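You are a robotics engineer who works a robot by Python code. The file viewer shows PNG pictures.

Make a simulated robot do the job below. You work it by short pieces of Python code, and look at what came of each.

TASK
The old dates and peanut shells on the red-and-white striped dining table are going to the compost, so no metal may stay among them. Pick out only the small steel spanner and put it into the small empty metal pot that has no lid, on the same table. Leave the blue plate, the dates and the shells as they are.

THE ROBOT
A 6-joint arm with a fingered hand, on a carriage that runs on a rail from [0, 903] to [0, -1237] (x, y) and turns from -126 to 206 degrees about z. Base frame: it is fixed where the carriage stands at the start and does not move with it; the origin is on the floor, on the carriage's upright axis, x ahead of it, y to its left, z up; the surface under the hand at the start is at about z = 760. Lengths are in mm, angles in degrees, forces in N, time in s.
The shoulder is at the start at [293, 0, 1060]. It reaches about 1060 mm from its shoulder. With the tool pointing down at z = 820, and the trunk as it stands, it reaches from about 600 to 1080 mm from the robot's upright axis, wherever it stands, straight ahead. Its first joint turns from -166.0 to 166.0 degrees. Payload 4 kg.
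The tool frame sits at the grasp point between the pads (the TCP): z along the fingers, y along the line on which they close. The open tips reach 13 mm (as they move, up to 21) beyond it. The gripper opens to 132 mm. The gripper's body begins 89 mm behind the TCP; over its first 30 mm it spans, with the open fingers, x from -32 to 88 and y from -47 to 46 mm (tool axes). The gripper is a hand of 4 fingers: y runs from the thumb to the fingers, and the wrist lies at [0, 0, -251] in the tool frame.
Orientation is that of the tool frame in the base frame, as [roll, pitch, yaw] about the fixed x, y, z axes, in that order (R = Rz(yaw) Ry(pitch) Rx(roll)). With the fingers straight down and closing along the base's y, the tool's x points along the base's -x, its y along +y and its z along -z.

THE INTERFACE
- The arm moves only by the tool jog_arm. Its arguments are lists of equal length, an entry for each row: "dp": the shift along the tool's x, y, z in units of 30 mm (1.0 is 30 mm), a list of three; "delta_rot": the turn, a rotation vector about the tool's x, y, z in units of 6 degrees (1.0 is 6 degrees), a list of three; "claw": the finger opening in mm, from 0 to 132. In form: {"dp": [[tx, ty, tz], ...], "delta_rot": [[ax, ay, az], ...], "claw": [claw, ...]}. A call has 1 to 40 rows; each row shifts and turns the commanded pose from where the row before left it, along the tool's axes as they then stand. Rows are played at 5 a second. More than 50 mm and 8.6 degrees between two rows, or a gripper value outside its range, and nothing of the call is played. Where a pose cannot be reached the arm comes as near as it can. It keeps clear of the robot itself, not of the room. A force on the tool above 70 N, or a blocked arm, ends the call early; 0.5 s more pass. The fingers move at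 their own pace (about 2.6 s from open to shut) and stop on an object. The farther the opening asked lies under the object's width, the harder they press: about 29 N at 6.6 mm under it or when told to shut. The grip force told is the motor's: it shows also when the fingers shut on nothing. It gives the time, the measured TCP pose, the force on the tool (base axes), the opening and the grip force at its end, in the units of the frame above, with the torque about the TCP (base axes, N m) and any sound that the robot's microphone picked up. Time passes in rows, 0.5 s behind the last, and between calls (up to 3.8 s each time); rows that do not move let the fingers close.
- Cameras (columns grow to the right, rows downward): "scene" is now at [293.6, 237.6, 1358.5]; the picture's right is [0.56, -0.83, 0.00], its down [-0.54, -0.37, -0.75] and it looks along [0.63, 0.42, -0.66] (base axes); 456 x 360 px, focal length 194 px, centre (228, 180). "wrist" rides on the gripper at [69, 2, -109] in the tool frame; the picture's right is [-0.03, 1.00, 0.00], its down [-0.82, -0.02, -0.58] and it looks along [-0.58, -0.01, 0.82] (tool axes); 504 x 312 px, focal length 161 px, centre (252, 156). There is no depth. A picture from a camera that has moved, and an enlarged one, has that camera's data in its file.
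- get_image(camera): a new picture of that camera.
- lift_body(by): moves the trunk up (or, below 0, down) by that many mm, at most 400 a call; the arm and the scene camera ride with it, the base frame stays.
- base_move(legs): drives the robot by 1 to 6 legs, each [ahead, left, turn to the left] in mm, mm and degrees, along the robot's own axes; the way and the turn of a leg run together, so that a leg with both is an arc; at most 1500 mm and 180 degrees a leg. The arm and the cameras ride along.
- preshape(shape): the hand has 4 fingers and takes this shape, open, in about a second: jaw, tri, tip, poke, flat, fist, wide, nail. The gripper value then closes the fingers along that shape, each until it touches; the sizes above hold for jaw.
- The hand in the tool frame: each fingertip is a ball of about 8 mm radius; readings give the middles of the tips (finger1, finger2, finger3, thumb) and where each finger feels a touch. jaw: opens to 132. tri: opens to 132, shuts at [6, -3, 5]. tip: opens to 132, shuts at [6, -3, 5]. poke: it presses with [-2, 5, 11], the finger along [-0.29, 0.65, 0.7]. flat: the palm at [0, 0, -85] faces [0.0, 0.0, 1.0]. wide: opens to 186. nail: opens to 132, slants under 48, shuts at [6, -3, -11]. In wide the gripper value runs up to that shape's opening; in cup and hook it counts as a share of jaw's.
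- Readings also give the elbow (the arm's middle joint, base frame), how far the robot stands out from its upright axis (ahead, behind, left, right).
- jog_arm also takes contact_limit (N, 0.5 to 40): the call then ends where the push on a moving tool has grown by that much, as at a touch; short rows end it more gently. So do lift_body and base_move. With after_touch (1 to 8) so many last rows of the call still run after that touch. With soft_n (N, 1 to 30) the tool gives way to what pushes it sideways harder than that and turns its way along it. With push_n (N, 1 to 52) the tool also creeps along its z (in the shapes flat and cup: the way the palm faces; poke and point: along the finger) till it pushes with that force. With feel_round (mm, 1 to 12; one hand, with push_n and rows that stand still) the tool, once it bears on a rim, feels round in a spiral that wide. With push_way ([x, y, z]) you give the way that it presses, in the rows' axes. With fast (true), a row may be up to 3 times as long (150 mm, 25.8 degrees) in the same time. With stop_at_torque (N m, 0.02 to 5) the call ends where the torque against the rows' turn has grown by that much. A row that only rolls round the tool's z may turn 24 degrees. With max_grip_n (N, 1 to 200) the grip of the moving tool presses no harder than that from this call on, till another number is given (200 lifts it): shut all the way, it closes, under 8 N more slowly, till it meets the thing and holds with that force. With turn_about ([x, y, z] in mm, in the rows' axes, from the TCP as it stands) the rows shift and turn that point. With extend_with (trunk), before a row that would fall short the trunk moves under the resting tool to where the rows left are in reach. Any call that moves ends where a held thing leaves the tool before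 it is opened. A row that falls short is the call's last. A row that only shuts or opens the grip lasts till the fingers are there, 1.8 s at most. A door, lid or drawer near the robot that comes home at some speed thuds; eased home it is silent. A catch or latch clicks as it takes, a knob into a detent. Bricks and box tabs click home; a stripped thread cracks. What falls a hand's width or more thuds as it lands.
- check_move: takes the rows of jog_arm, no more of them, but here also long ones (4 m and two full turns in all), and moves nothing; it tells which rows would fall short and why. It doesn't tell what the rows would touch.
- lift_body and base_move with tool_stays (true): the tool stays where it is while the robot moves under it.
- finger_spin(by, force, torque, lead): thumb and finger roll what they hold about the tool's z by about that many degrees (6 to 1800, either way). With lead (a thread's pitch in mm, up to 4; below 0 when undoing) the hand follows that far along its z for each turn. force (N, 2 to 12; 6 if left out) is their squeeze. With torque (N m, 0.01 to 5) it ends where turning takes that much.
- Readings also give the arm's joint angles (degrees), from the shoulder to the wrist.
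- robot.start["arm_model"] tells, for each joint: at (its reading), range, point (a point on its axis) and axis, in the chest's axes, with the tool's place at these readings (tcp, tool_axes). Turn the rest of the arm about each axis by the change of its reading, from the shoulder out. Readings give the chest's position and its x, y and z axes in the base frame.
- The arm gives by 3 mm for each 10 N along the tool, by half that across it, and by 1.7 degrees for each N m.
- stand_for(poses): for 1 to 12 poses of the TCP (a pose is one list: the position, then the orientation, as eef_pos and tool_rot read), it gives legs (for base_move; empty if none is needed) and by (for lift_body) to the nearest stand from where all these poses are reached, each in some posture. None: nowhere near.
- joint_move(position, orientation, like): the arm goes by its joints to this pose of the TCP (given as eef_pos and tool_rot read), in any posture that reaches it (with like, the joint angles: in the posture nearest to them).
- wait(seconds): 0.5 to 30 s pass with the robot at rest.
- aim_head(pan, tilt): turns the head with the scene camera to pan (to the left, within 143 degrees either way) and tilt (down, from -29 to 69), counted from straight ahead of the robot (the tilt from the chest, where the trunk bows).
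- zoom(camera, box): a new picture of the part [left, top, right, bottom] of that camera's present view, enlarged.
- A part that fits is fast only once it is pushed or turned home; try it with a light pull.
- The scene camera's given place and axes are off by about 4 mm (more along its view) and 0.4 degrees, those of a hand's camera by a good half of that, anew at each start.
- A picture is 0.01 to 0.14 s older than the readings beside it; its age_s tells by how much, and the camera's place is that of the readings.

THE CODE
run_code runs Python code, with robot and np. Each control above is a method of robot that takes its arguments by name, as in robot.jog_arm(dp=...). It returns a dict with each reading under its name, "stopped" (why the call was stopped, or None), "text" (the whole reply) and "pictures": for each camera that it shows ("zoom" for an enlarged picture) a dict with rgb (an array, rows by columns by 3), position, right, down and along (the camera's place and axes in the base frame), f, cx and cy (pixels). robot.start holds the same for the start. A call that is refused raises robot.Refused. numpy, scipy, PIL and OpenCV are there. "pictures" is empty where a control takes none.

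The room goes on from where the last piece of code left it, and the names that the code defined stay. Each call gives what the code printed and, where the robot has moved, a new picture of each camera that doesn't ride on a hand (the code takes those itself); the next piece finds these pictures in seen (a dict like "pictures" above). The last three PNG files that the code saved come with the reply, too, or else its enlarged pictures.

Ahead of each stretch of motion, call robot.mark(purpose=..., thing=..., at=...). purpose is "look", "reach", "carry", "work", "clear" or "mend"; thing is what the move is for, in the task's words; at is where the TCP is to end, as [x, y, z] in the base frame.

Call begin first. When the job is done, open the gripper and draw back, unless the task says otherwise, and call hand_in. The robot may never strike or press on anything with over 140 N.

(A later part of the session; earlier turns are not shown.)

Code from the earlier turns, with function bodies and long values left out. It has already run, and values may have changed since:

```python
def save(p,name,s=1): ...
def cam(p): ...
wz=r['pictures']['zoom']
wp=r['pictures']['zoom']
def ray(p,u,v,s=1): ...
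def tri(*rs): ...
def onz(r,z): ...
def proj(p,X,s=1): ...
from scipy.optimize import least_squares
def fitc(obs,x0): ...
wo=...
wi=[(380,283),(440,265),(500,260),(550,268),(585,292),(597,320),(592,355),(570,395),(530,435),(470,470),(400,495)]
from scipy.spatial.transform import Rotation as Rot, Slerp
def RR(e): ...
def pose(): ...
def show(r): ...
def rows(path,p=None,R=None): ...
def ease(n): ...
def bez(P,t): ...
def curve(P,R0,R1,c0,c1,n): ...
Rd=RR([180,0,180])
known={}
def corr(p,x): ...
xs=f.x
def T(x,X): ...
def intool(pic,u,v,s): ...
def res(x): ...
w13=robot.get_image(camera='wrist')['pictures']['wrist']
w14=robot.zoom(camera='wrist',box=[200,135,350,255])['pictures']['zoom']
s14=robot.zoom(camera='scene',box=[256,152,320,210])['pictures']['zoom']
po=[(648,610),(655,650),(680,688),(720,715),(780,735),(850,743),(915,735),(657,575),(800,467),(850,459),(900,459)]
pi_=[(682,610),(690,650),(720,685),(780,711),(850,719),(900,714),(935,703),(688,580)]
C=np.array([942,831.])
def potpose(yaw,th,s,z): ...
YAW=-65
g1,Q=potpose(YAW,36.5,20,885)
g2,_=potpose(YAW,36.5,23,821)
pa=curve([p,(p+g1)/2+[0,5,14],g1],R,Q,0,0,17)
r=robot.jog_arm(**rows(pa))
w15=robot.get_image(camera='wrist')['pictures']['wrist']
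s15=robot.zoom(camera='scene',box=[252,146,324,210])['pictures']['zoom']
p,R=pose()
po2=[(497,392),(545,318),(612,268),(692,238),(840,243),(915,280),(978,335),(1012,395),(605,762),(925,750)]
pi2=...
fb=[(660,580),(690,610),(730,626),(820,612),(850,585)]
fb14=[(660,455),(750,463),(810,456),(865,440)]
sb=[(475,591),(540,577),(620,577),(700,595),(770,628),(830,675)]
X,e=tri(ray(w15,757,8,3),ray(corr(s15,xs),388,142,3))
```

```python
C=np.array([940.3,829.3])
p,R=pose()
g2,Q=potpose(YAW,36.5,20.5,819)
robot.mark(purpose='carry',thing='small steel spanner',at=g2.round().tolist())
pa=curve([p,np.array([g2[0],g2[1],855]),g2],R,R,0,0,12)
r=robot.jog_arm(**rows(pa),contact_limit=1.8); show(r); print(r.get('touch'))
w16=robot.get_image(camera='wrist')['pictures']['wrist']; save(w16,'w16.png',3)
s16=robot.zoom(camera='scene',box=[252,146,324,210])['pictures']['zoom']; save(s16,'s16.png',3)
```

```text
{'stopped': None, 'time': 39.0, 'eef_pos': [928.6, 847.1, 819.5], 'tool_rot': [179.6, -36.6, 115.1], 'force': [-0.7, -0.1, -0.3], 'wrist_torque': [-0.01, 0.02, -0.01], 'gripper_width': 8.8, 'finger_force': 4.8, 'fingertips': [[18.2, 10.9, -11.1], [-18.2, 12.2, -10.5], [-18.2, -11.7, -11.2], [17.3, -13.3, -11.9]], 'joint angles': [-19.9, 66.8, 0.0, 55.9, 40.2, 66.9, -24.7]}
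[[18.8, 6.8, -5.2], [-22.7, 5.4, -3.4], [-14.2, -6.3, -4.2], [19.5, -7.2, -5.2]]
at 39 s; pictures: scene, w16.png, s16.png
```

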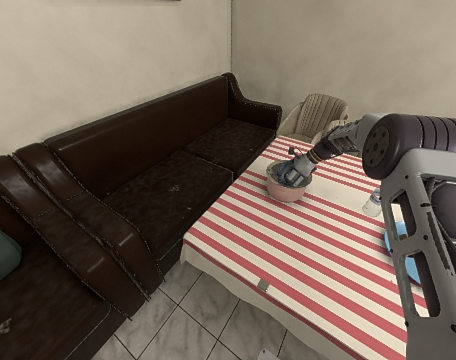

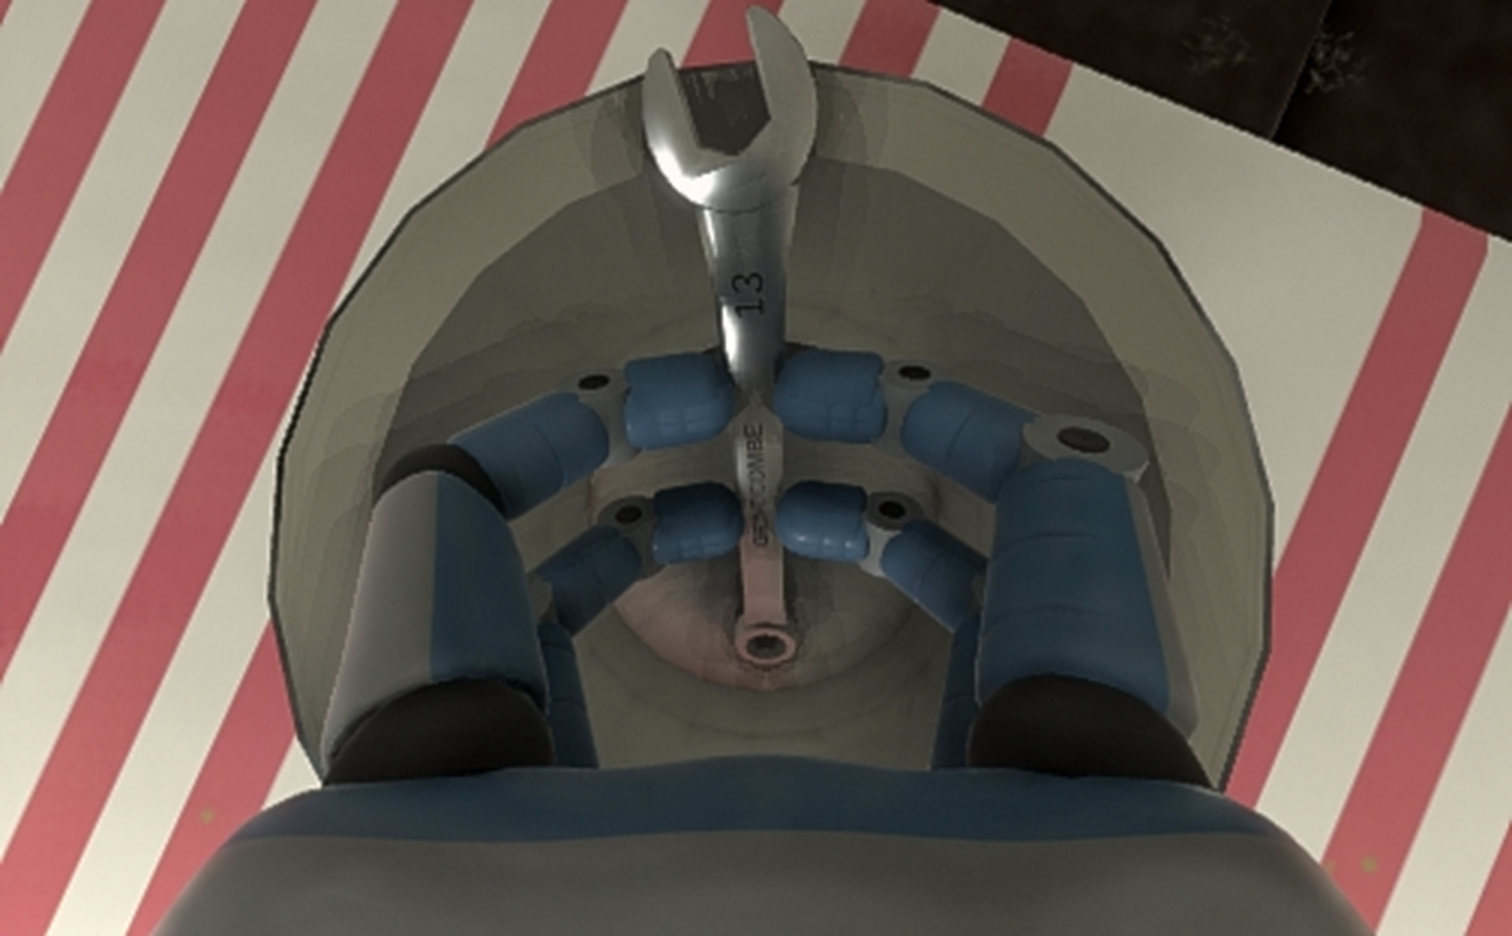

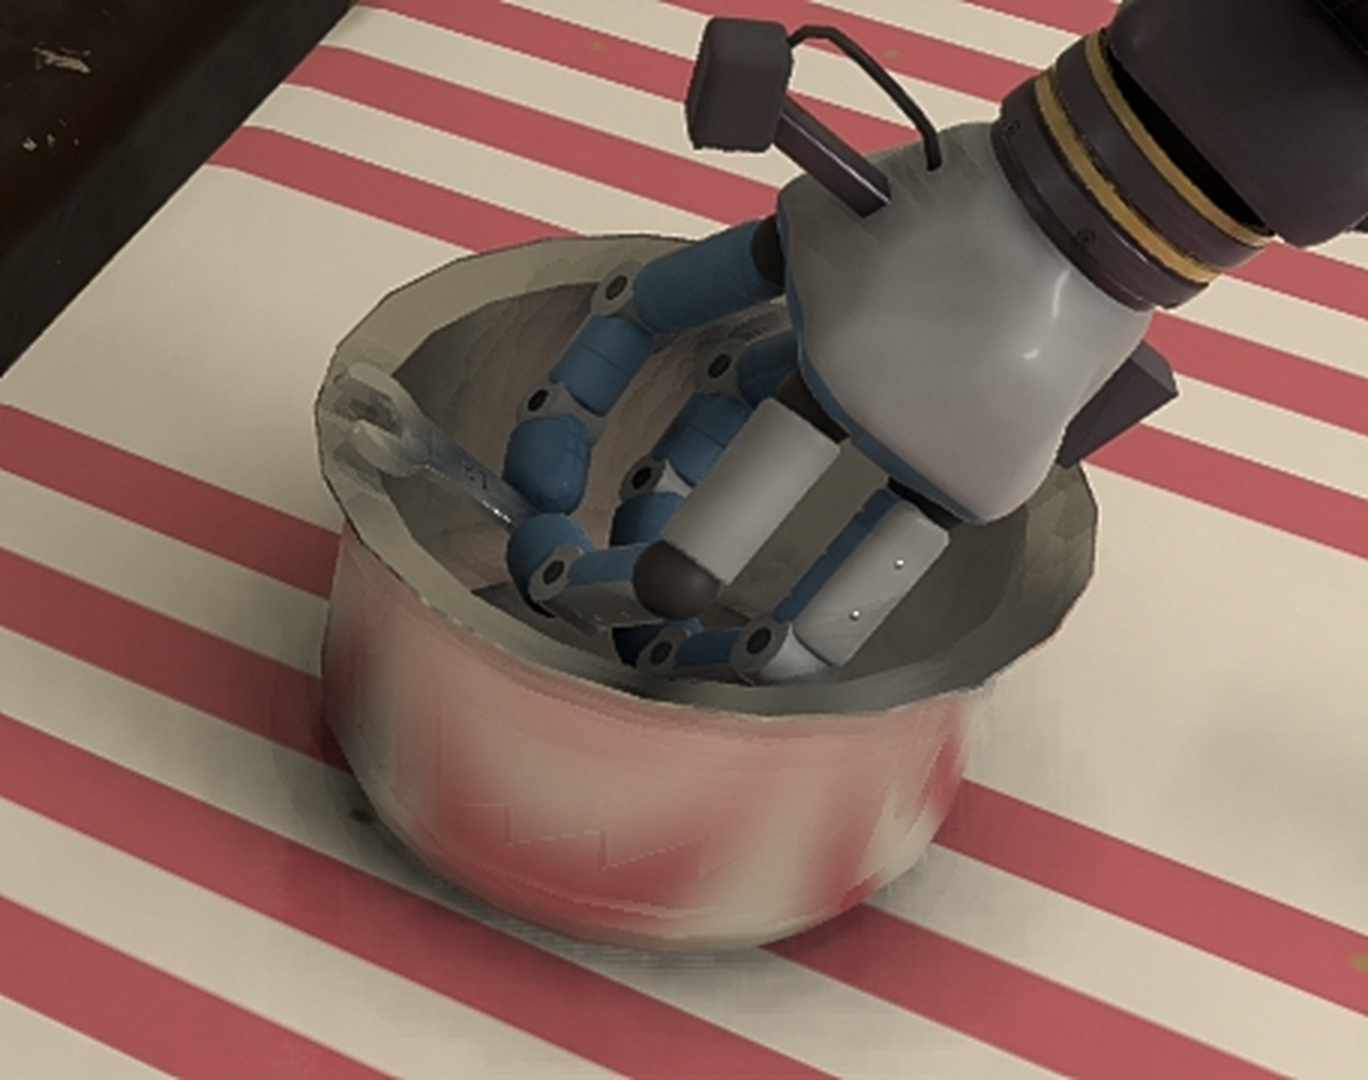

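```python
p,R=pose()
dv=R.inv().apply([0,0,-1.2])+np.array([-2.0,2.5,0])
robot.mark(purpose='clear',thing='small steel spanner',at=(p+R.apply(dv)).round().tolist())
r=robot.jog_arm(dp=[(dv/60).tolist(),(dv/60).tolist(),[0,0,0],[0,0,0],[0,0,0],[0,0,0]],delta_rot=[[0,0,0]]*6,claw=[0,0,12,16,20,20]); show(r); print(r['text'])
w17=robot.get_image(camera='wrist')['pictures']['wrist']; save(w17,'w17.png',3)
s17=robot.zoom(camera='scene',box=[252,146,324,210])['pictures']['zoom']; save(s17,'s17.png',3)
```

```text
{'stopped': None, 'time': 40.9, 'eef_pos': [932.1, 846.9, 816.4], 'tool_rot': [179.6, -36.6, 115.1], 'force': [0.5, 0.2, -1.0], 'wrist_torque': [-0.01, 0.01, -0.01], 'gripper_width': 19.0, 'finger_force': 0.0, 'fingertips': [[17.5, 18.5, -10.9], [-17.7, 18.6, -10.9], [-19.1, -18.6, -11.2], [17.2, -18.8, -10.8]], 'joint angles': [-19.8, 67.3, 0.0, 55.1, 40.1, 67.2, -24.6]}
time: 40.9
eef_pos: [932.1, 846.9, 816.4]
tool_rot: [179.6, -36.6, 115.1]
force: [0.5, 0.2, -1.0]
mean force: [-0.02, 0.06, 0.25]
wrist_torque: [-0.01, 0.01, -0.01]
gripper_width: 19.0
finger_force: 0.0
shape: nail
fingertips: [[17.5, 18.5, -10.9], [-17.7, 18.6, -10.9], [-19.1, -18.6, -11.2], [17.2, -18.8, -10.8]]
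joint angles: [-19.8, 67.3, 0.0, 55.1, 40.1, 67.2, -24.6]
elbow: [675.5, 598.5, 1184.6]
joints allow a turn about the tool's z of: [190.0, -140.0]
trunk travel left (down, up): [-375.0, 253.0]
robot x, y, heading: [2.0, 460.6, -0.1]
stands out: [1045.0, 300.0, 673.0, 1927.0]
chest position: [293.5, 459.1, 1059.5]
chest axes: [[1.0, -0.0012, 0.0], [0.0012, 1.0, 0.0], [0.0, 0.0, 1.0]]
head pan, tilt: [34.0, 41.1]
at 41 s; pictures: scene, w17.png, s17.png
```

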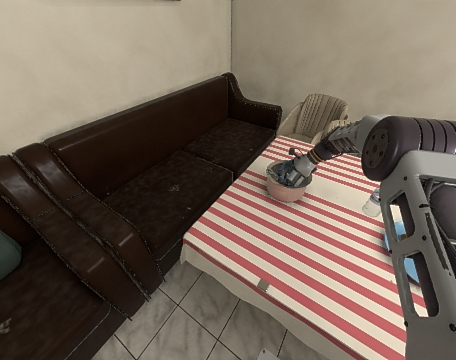

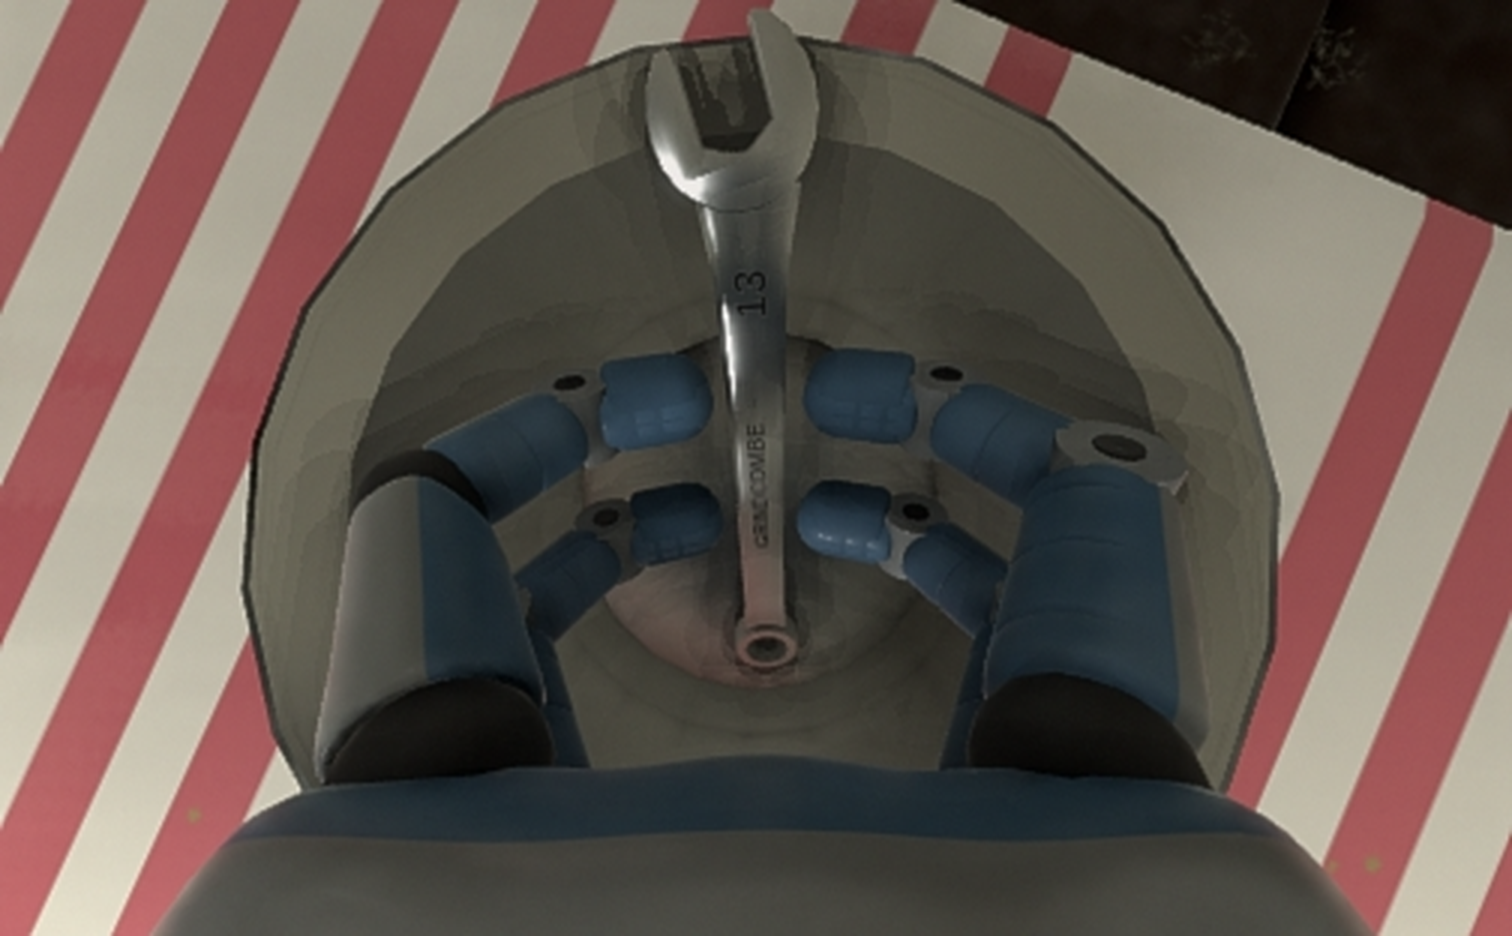

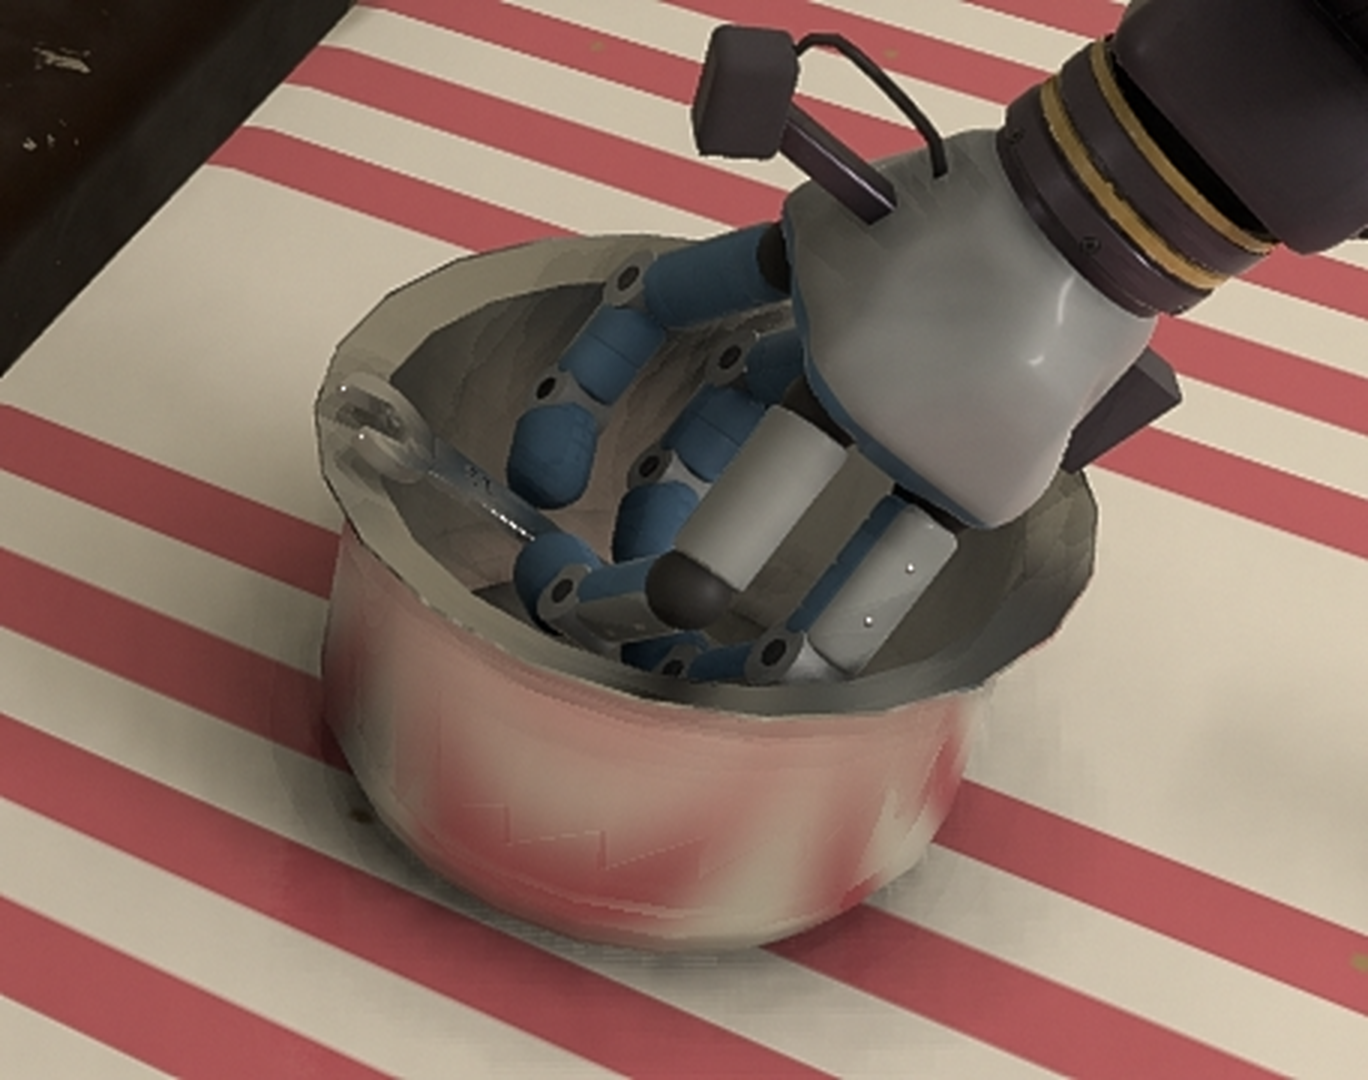

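```python
p,R=pose()
end=np.array([885,790,1000.])
robot.mark(purpose='clear',thing='small metal pot',at=end.tolist())
pa=[(p+[0,0,z],R,20) for z in (3,10,22,40,62,86)]
q=pa[-1][0]
for t,c in zip((0.2,0.42,0.62,0.8,0.93,1.0),(30,45,60,75,90,100)):
    pa.append((bez([q,q+[0,0,55],end],t),R,c))
print(robot.check_move(**rows(pa))['text'])
r=robot.jog_arm(**rows(pa)); show(r); print(r['text'])
s18=robot.zoom(camera='scene',box=[252,146,324,210])['pictures']['zoom']; save(s18,'s18.png',2)
s19=robot.zoom(camera='scene',box=[350,165,456,300])['pictures']['zoom']; save(s19,'s19.png',2)
w18=robot.get_image(camera='wrist')['pictures']['wrist']; save(w18,'w18.png',3)
```

```text
every row is in reach
fingertips at the last pose, as now bent (base frame): [[899.0, 806.0, 1021.0], [912.0, 779.0, 999.0], [879.0, 764.0, 999.0], [867.0, 790.0, 1021.0]]
{'stopped': None, 'time': 43.8, 'eef_pos': [886.3, 790.3, 1001.0], 'tool_rot': [179.6, -36.6, 115.1], 'force': [-0.7, 0.5, -0.3], 'wrist_torque': [0.0, -0.05, 0.02], 'gripper_width': 56.6, 'finger_force': 0.1, 'fingertips': [[17.7, 39.0, -0.8], [-17.7, 40.0, -2.1], [-17.5, -40.2, -1.1], [18.4, -38.9, -1.0]], 'joint angles': [-16.6, 45.0, 0.0, 71.0, 37.9, 73.9, -22.6]}
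time: 43.8
eef_pos: [886.3, 790.3, 1001.0]
tool_rot: [179.6, -36.6, 115.1]
force: [-0.7, 0.5, -0.3]
wrist_torque: [0.0, -0.05, 0.02]
gripper_width: 56.6
finger_force: 0.1
shape: nail
fingertips: [[17.7, 39.0, -0.8], [-17.7, 40.0, -2.1], [-17.5, -40.2, -1.1], [18.4, -38.9, -1.0]]
joint angles: [-16.6, 45.0, 0.0, 71.0, 37.9, 73.9, -22.6]
elbow: [609.7, 551.5, 1329.0]
joints allow a turn about the tool's z of: [190.0, -150.0]
trunk travel left (down, up): [-375.0, 253.0]
robot x, y, heading: [2.0, 460.6, -0.1]
stands out: [997.0, 300.0, 673.0, 1927.0]
chest position: [293.4, 459.1, 1059.5]
chest axes: [[1.0, -0.0012, 0.0], [0.0012, 1.0, 0.0], [0.0, 0.0, 1.0]]
head pan, tilt: [34.0, 41.1]
at 44 s; pictures: scene, s18.png, s19.png, w18.png
```

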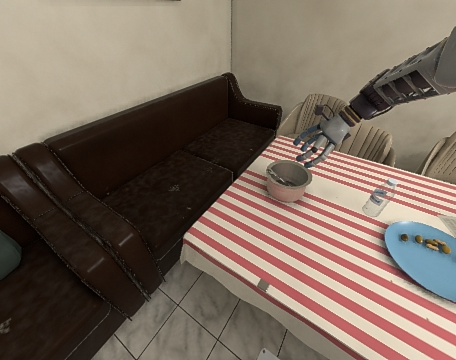

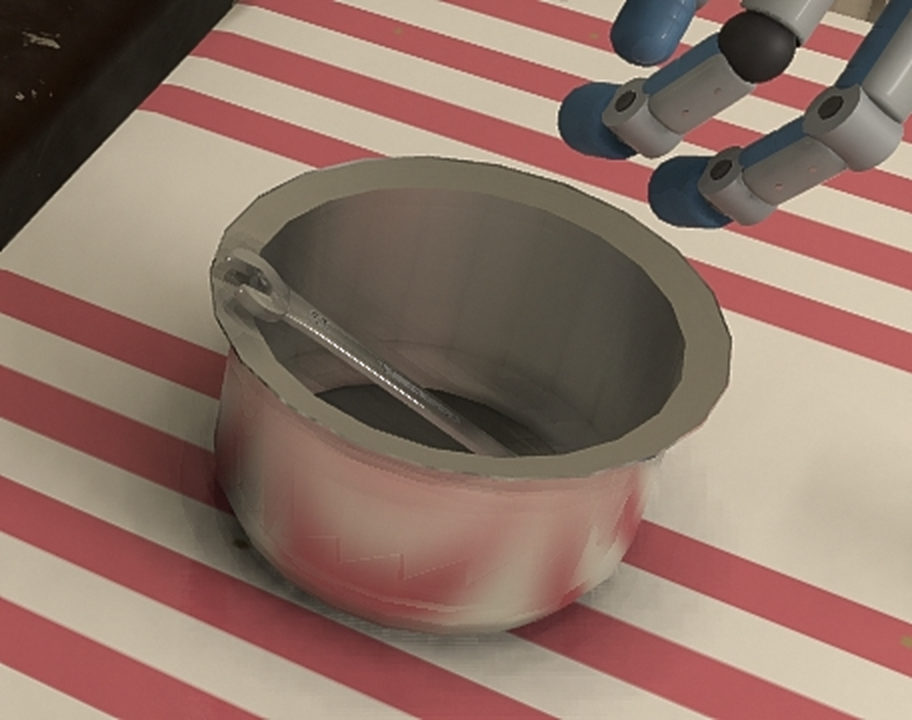

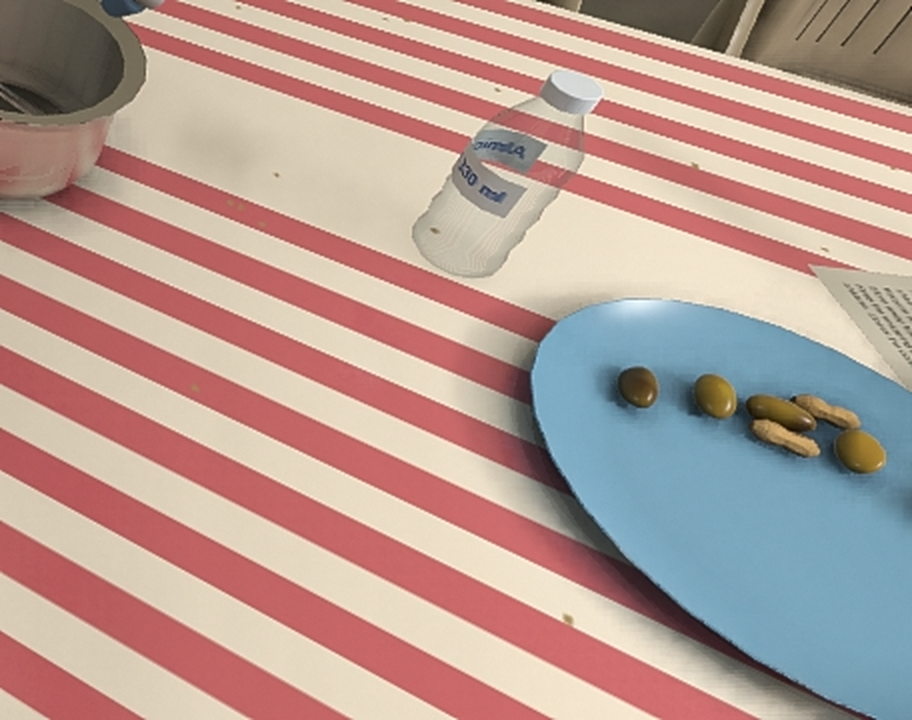

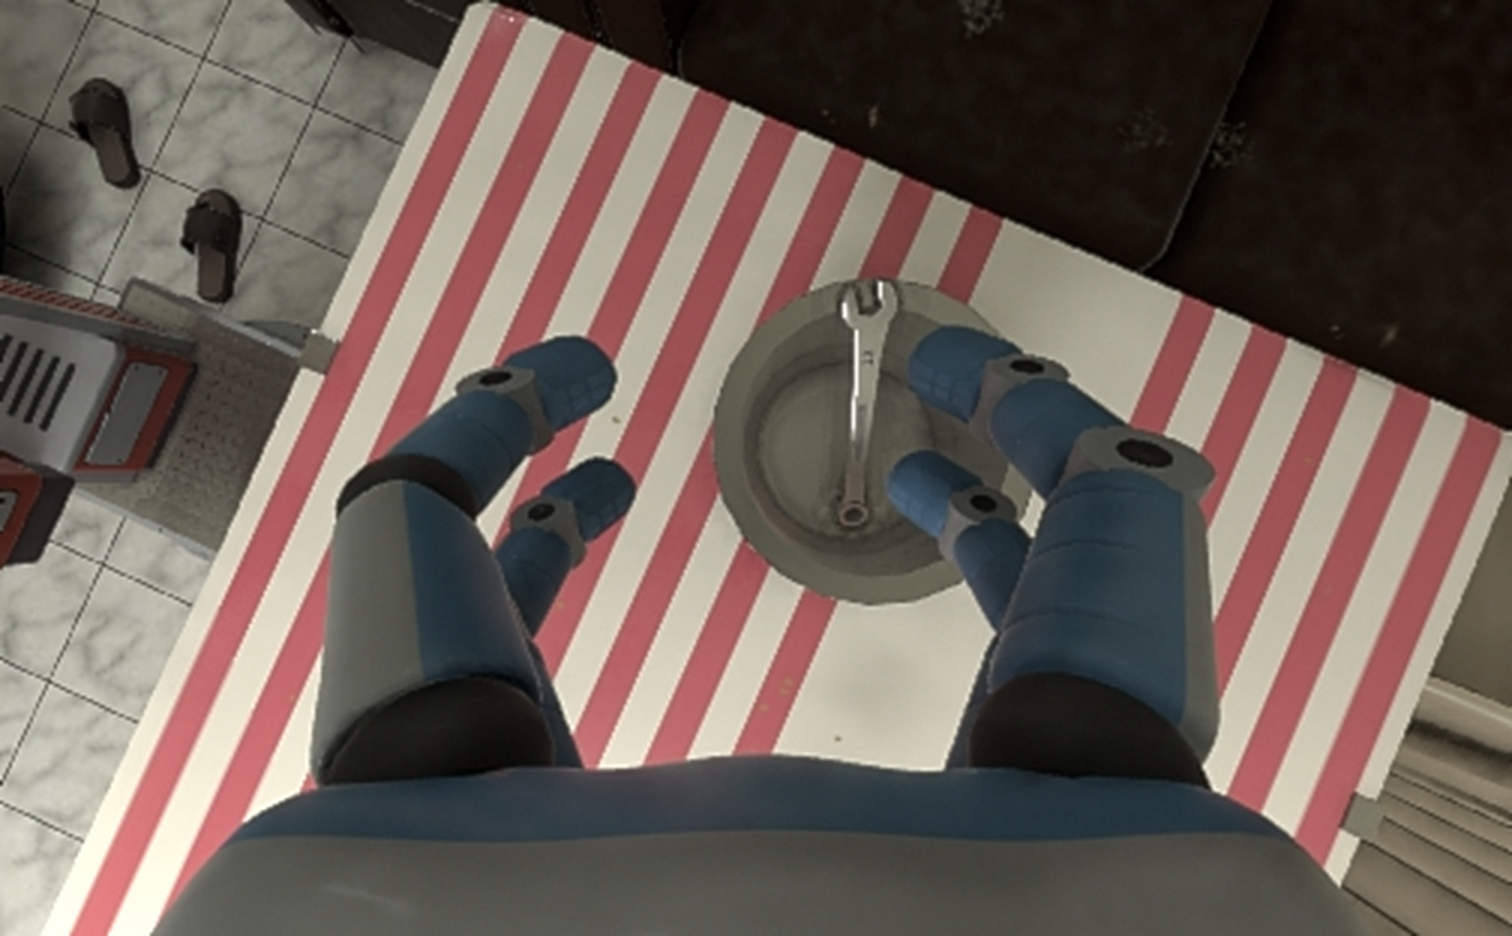

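```python
s=corr(s19,xs)
for k,uv in {'date2':(715,395),'date3':(780,413),'date4':(860,451),'nut':(786,438)}.items():
    X=onz(ray(s,*uv,2),known[k][2]); print(k,'shift',np.linalg.norm(X-known[k]).round(1))
X0=onz(ray(wz,677,427,2),777); X=onz(ray(s,638,386,2),777); print('date1',np.linalg.norm(X-X0).round(1))
pr=[(714,435),(728,365),(770,315),(830,283),(940,290),(735,525),(790,580),(860,604),(930,595)]
print('pot centre', np.round(least_squares(lambda c:[np.hypot(*(onz(ray(w18,u,v,3),861)[:2]-c))-90.5 for u,v in pr],C).x,1))
```

```text
date2 shift 3.0
date3 shift 3.4
date4 shift 7.7
nut shift 9.0
date1 3.7
pot centre [940.4 827.9]
at 44 s; pictures: none, as the robot has not moved
```

Request:
hand_in()

```text
Handed in.
```

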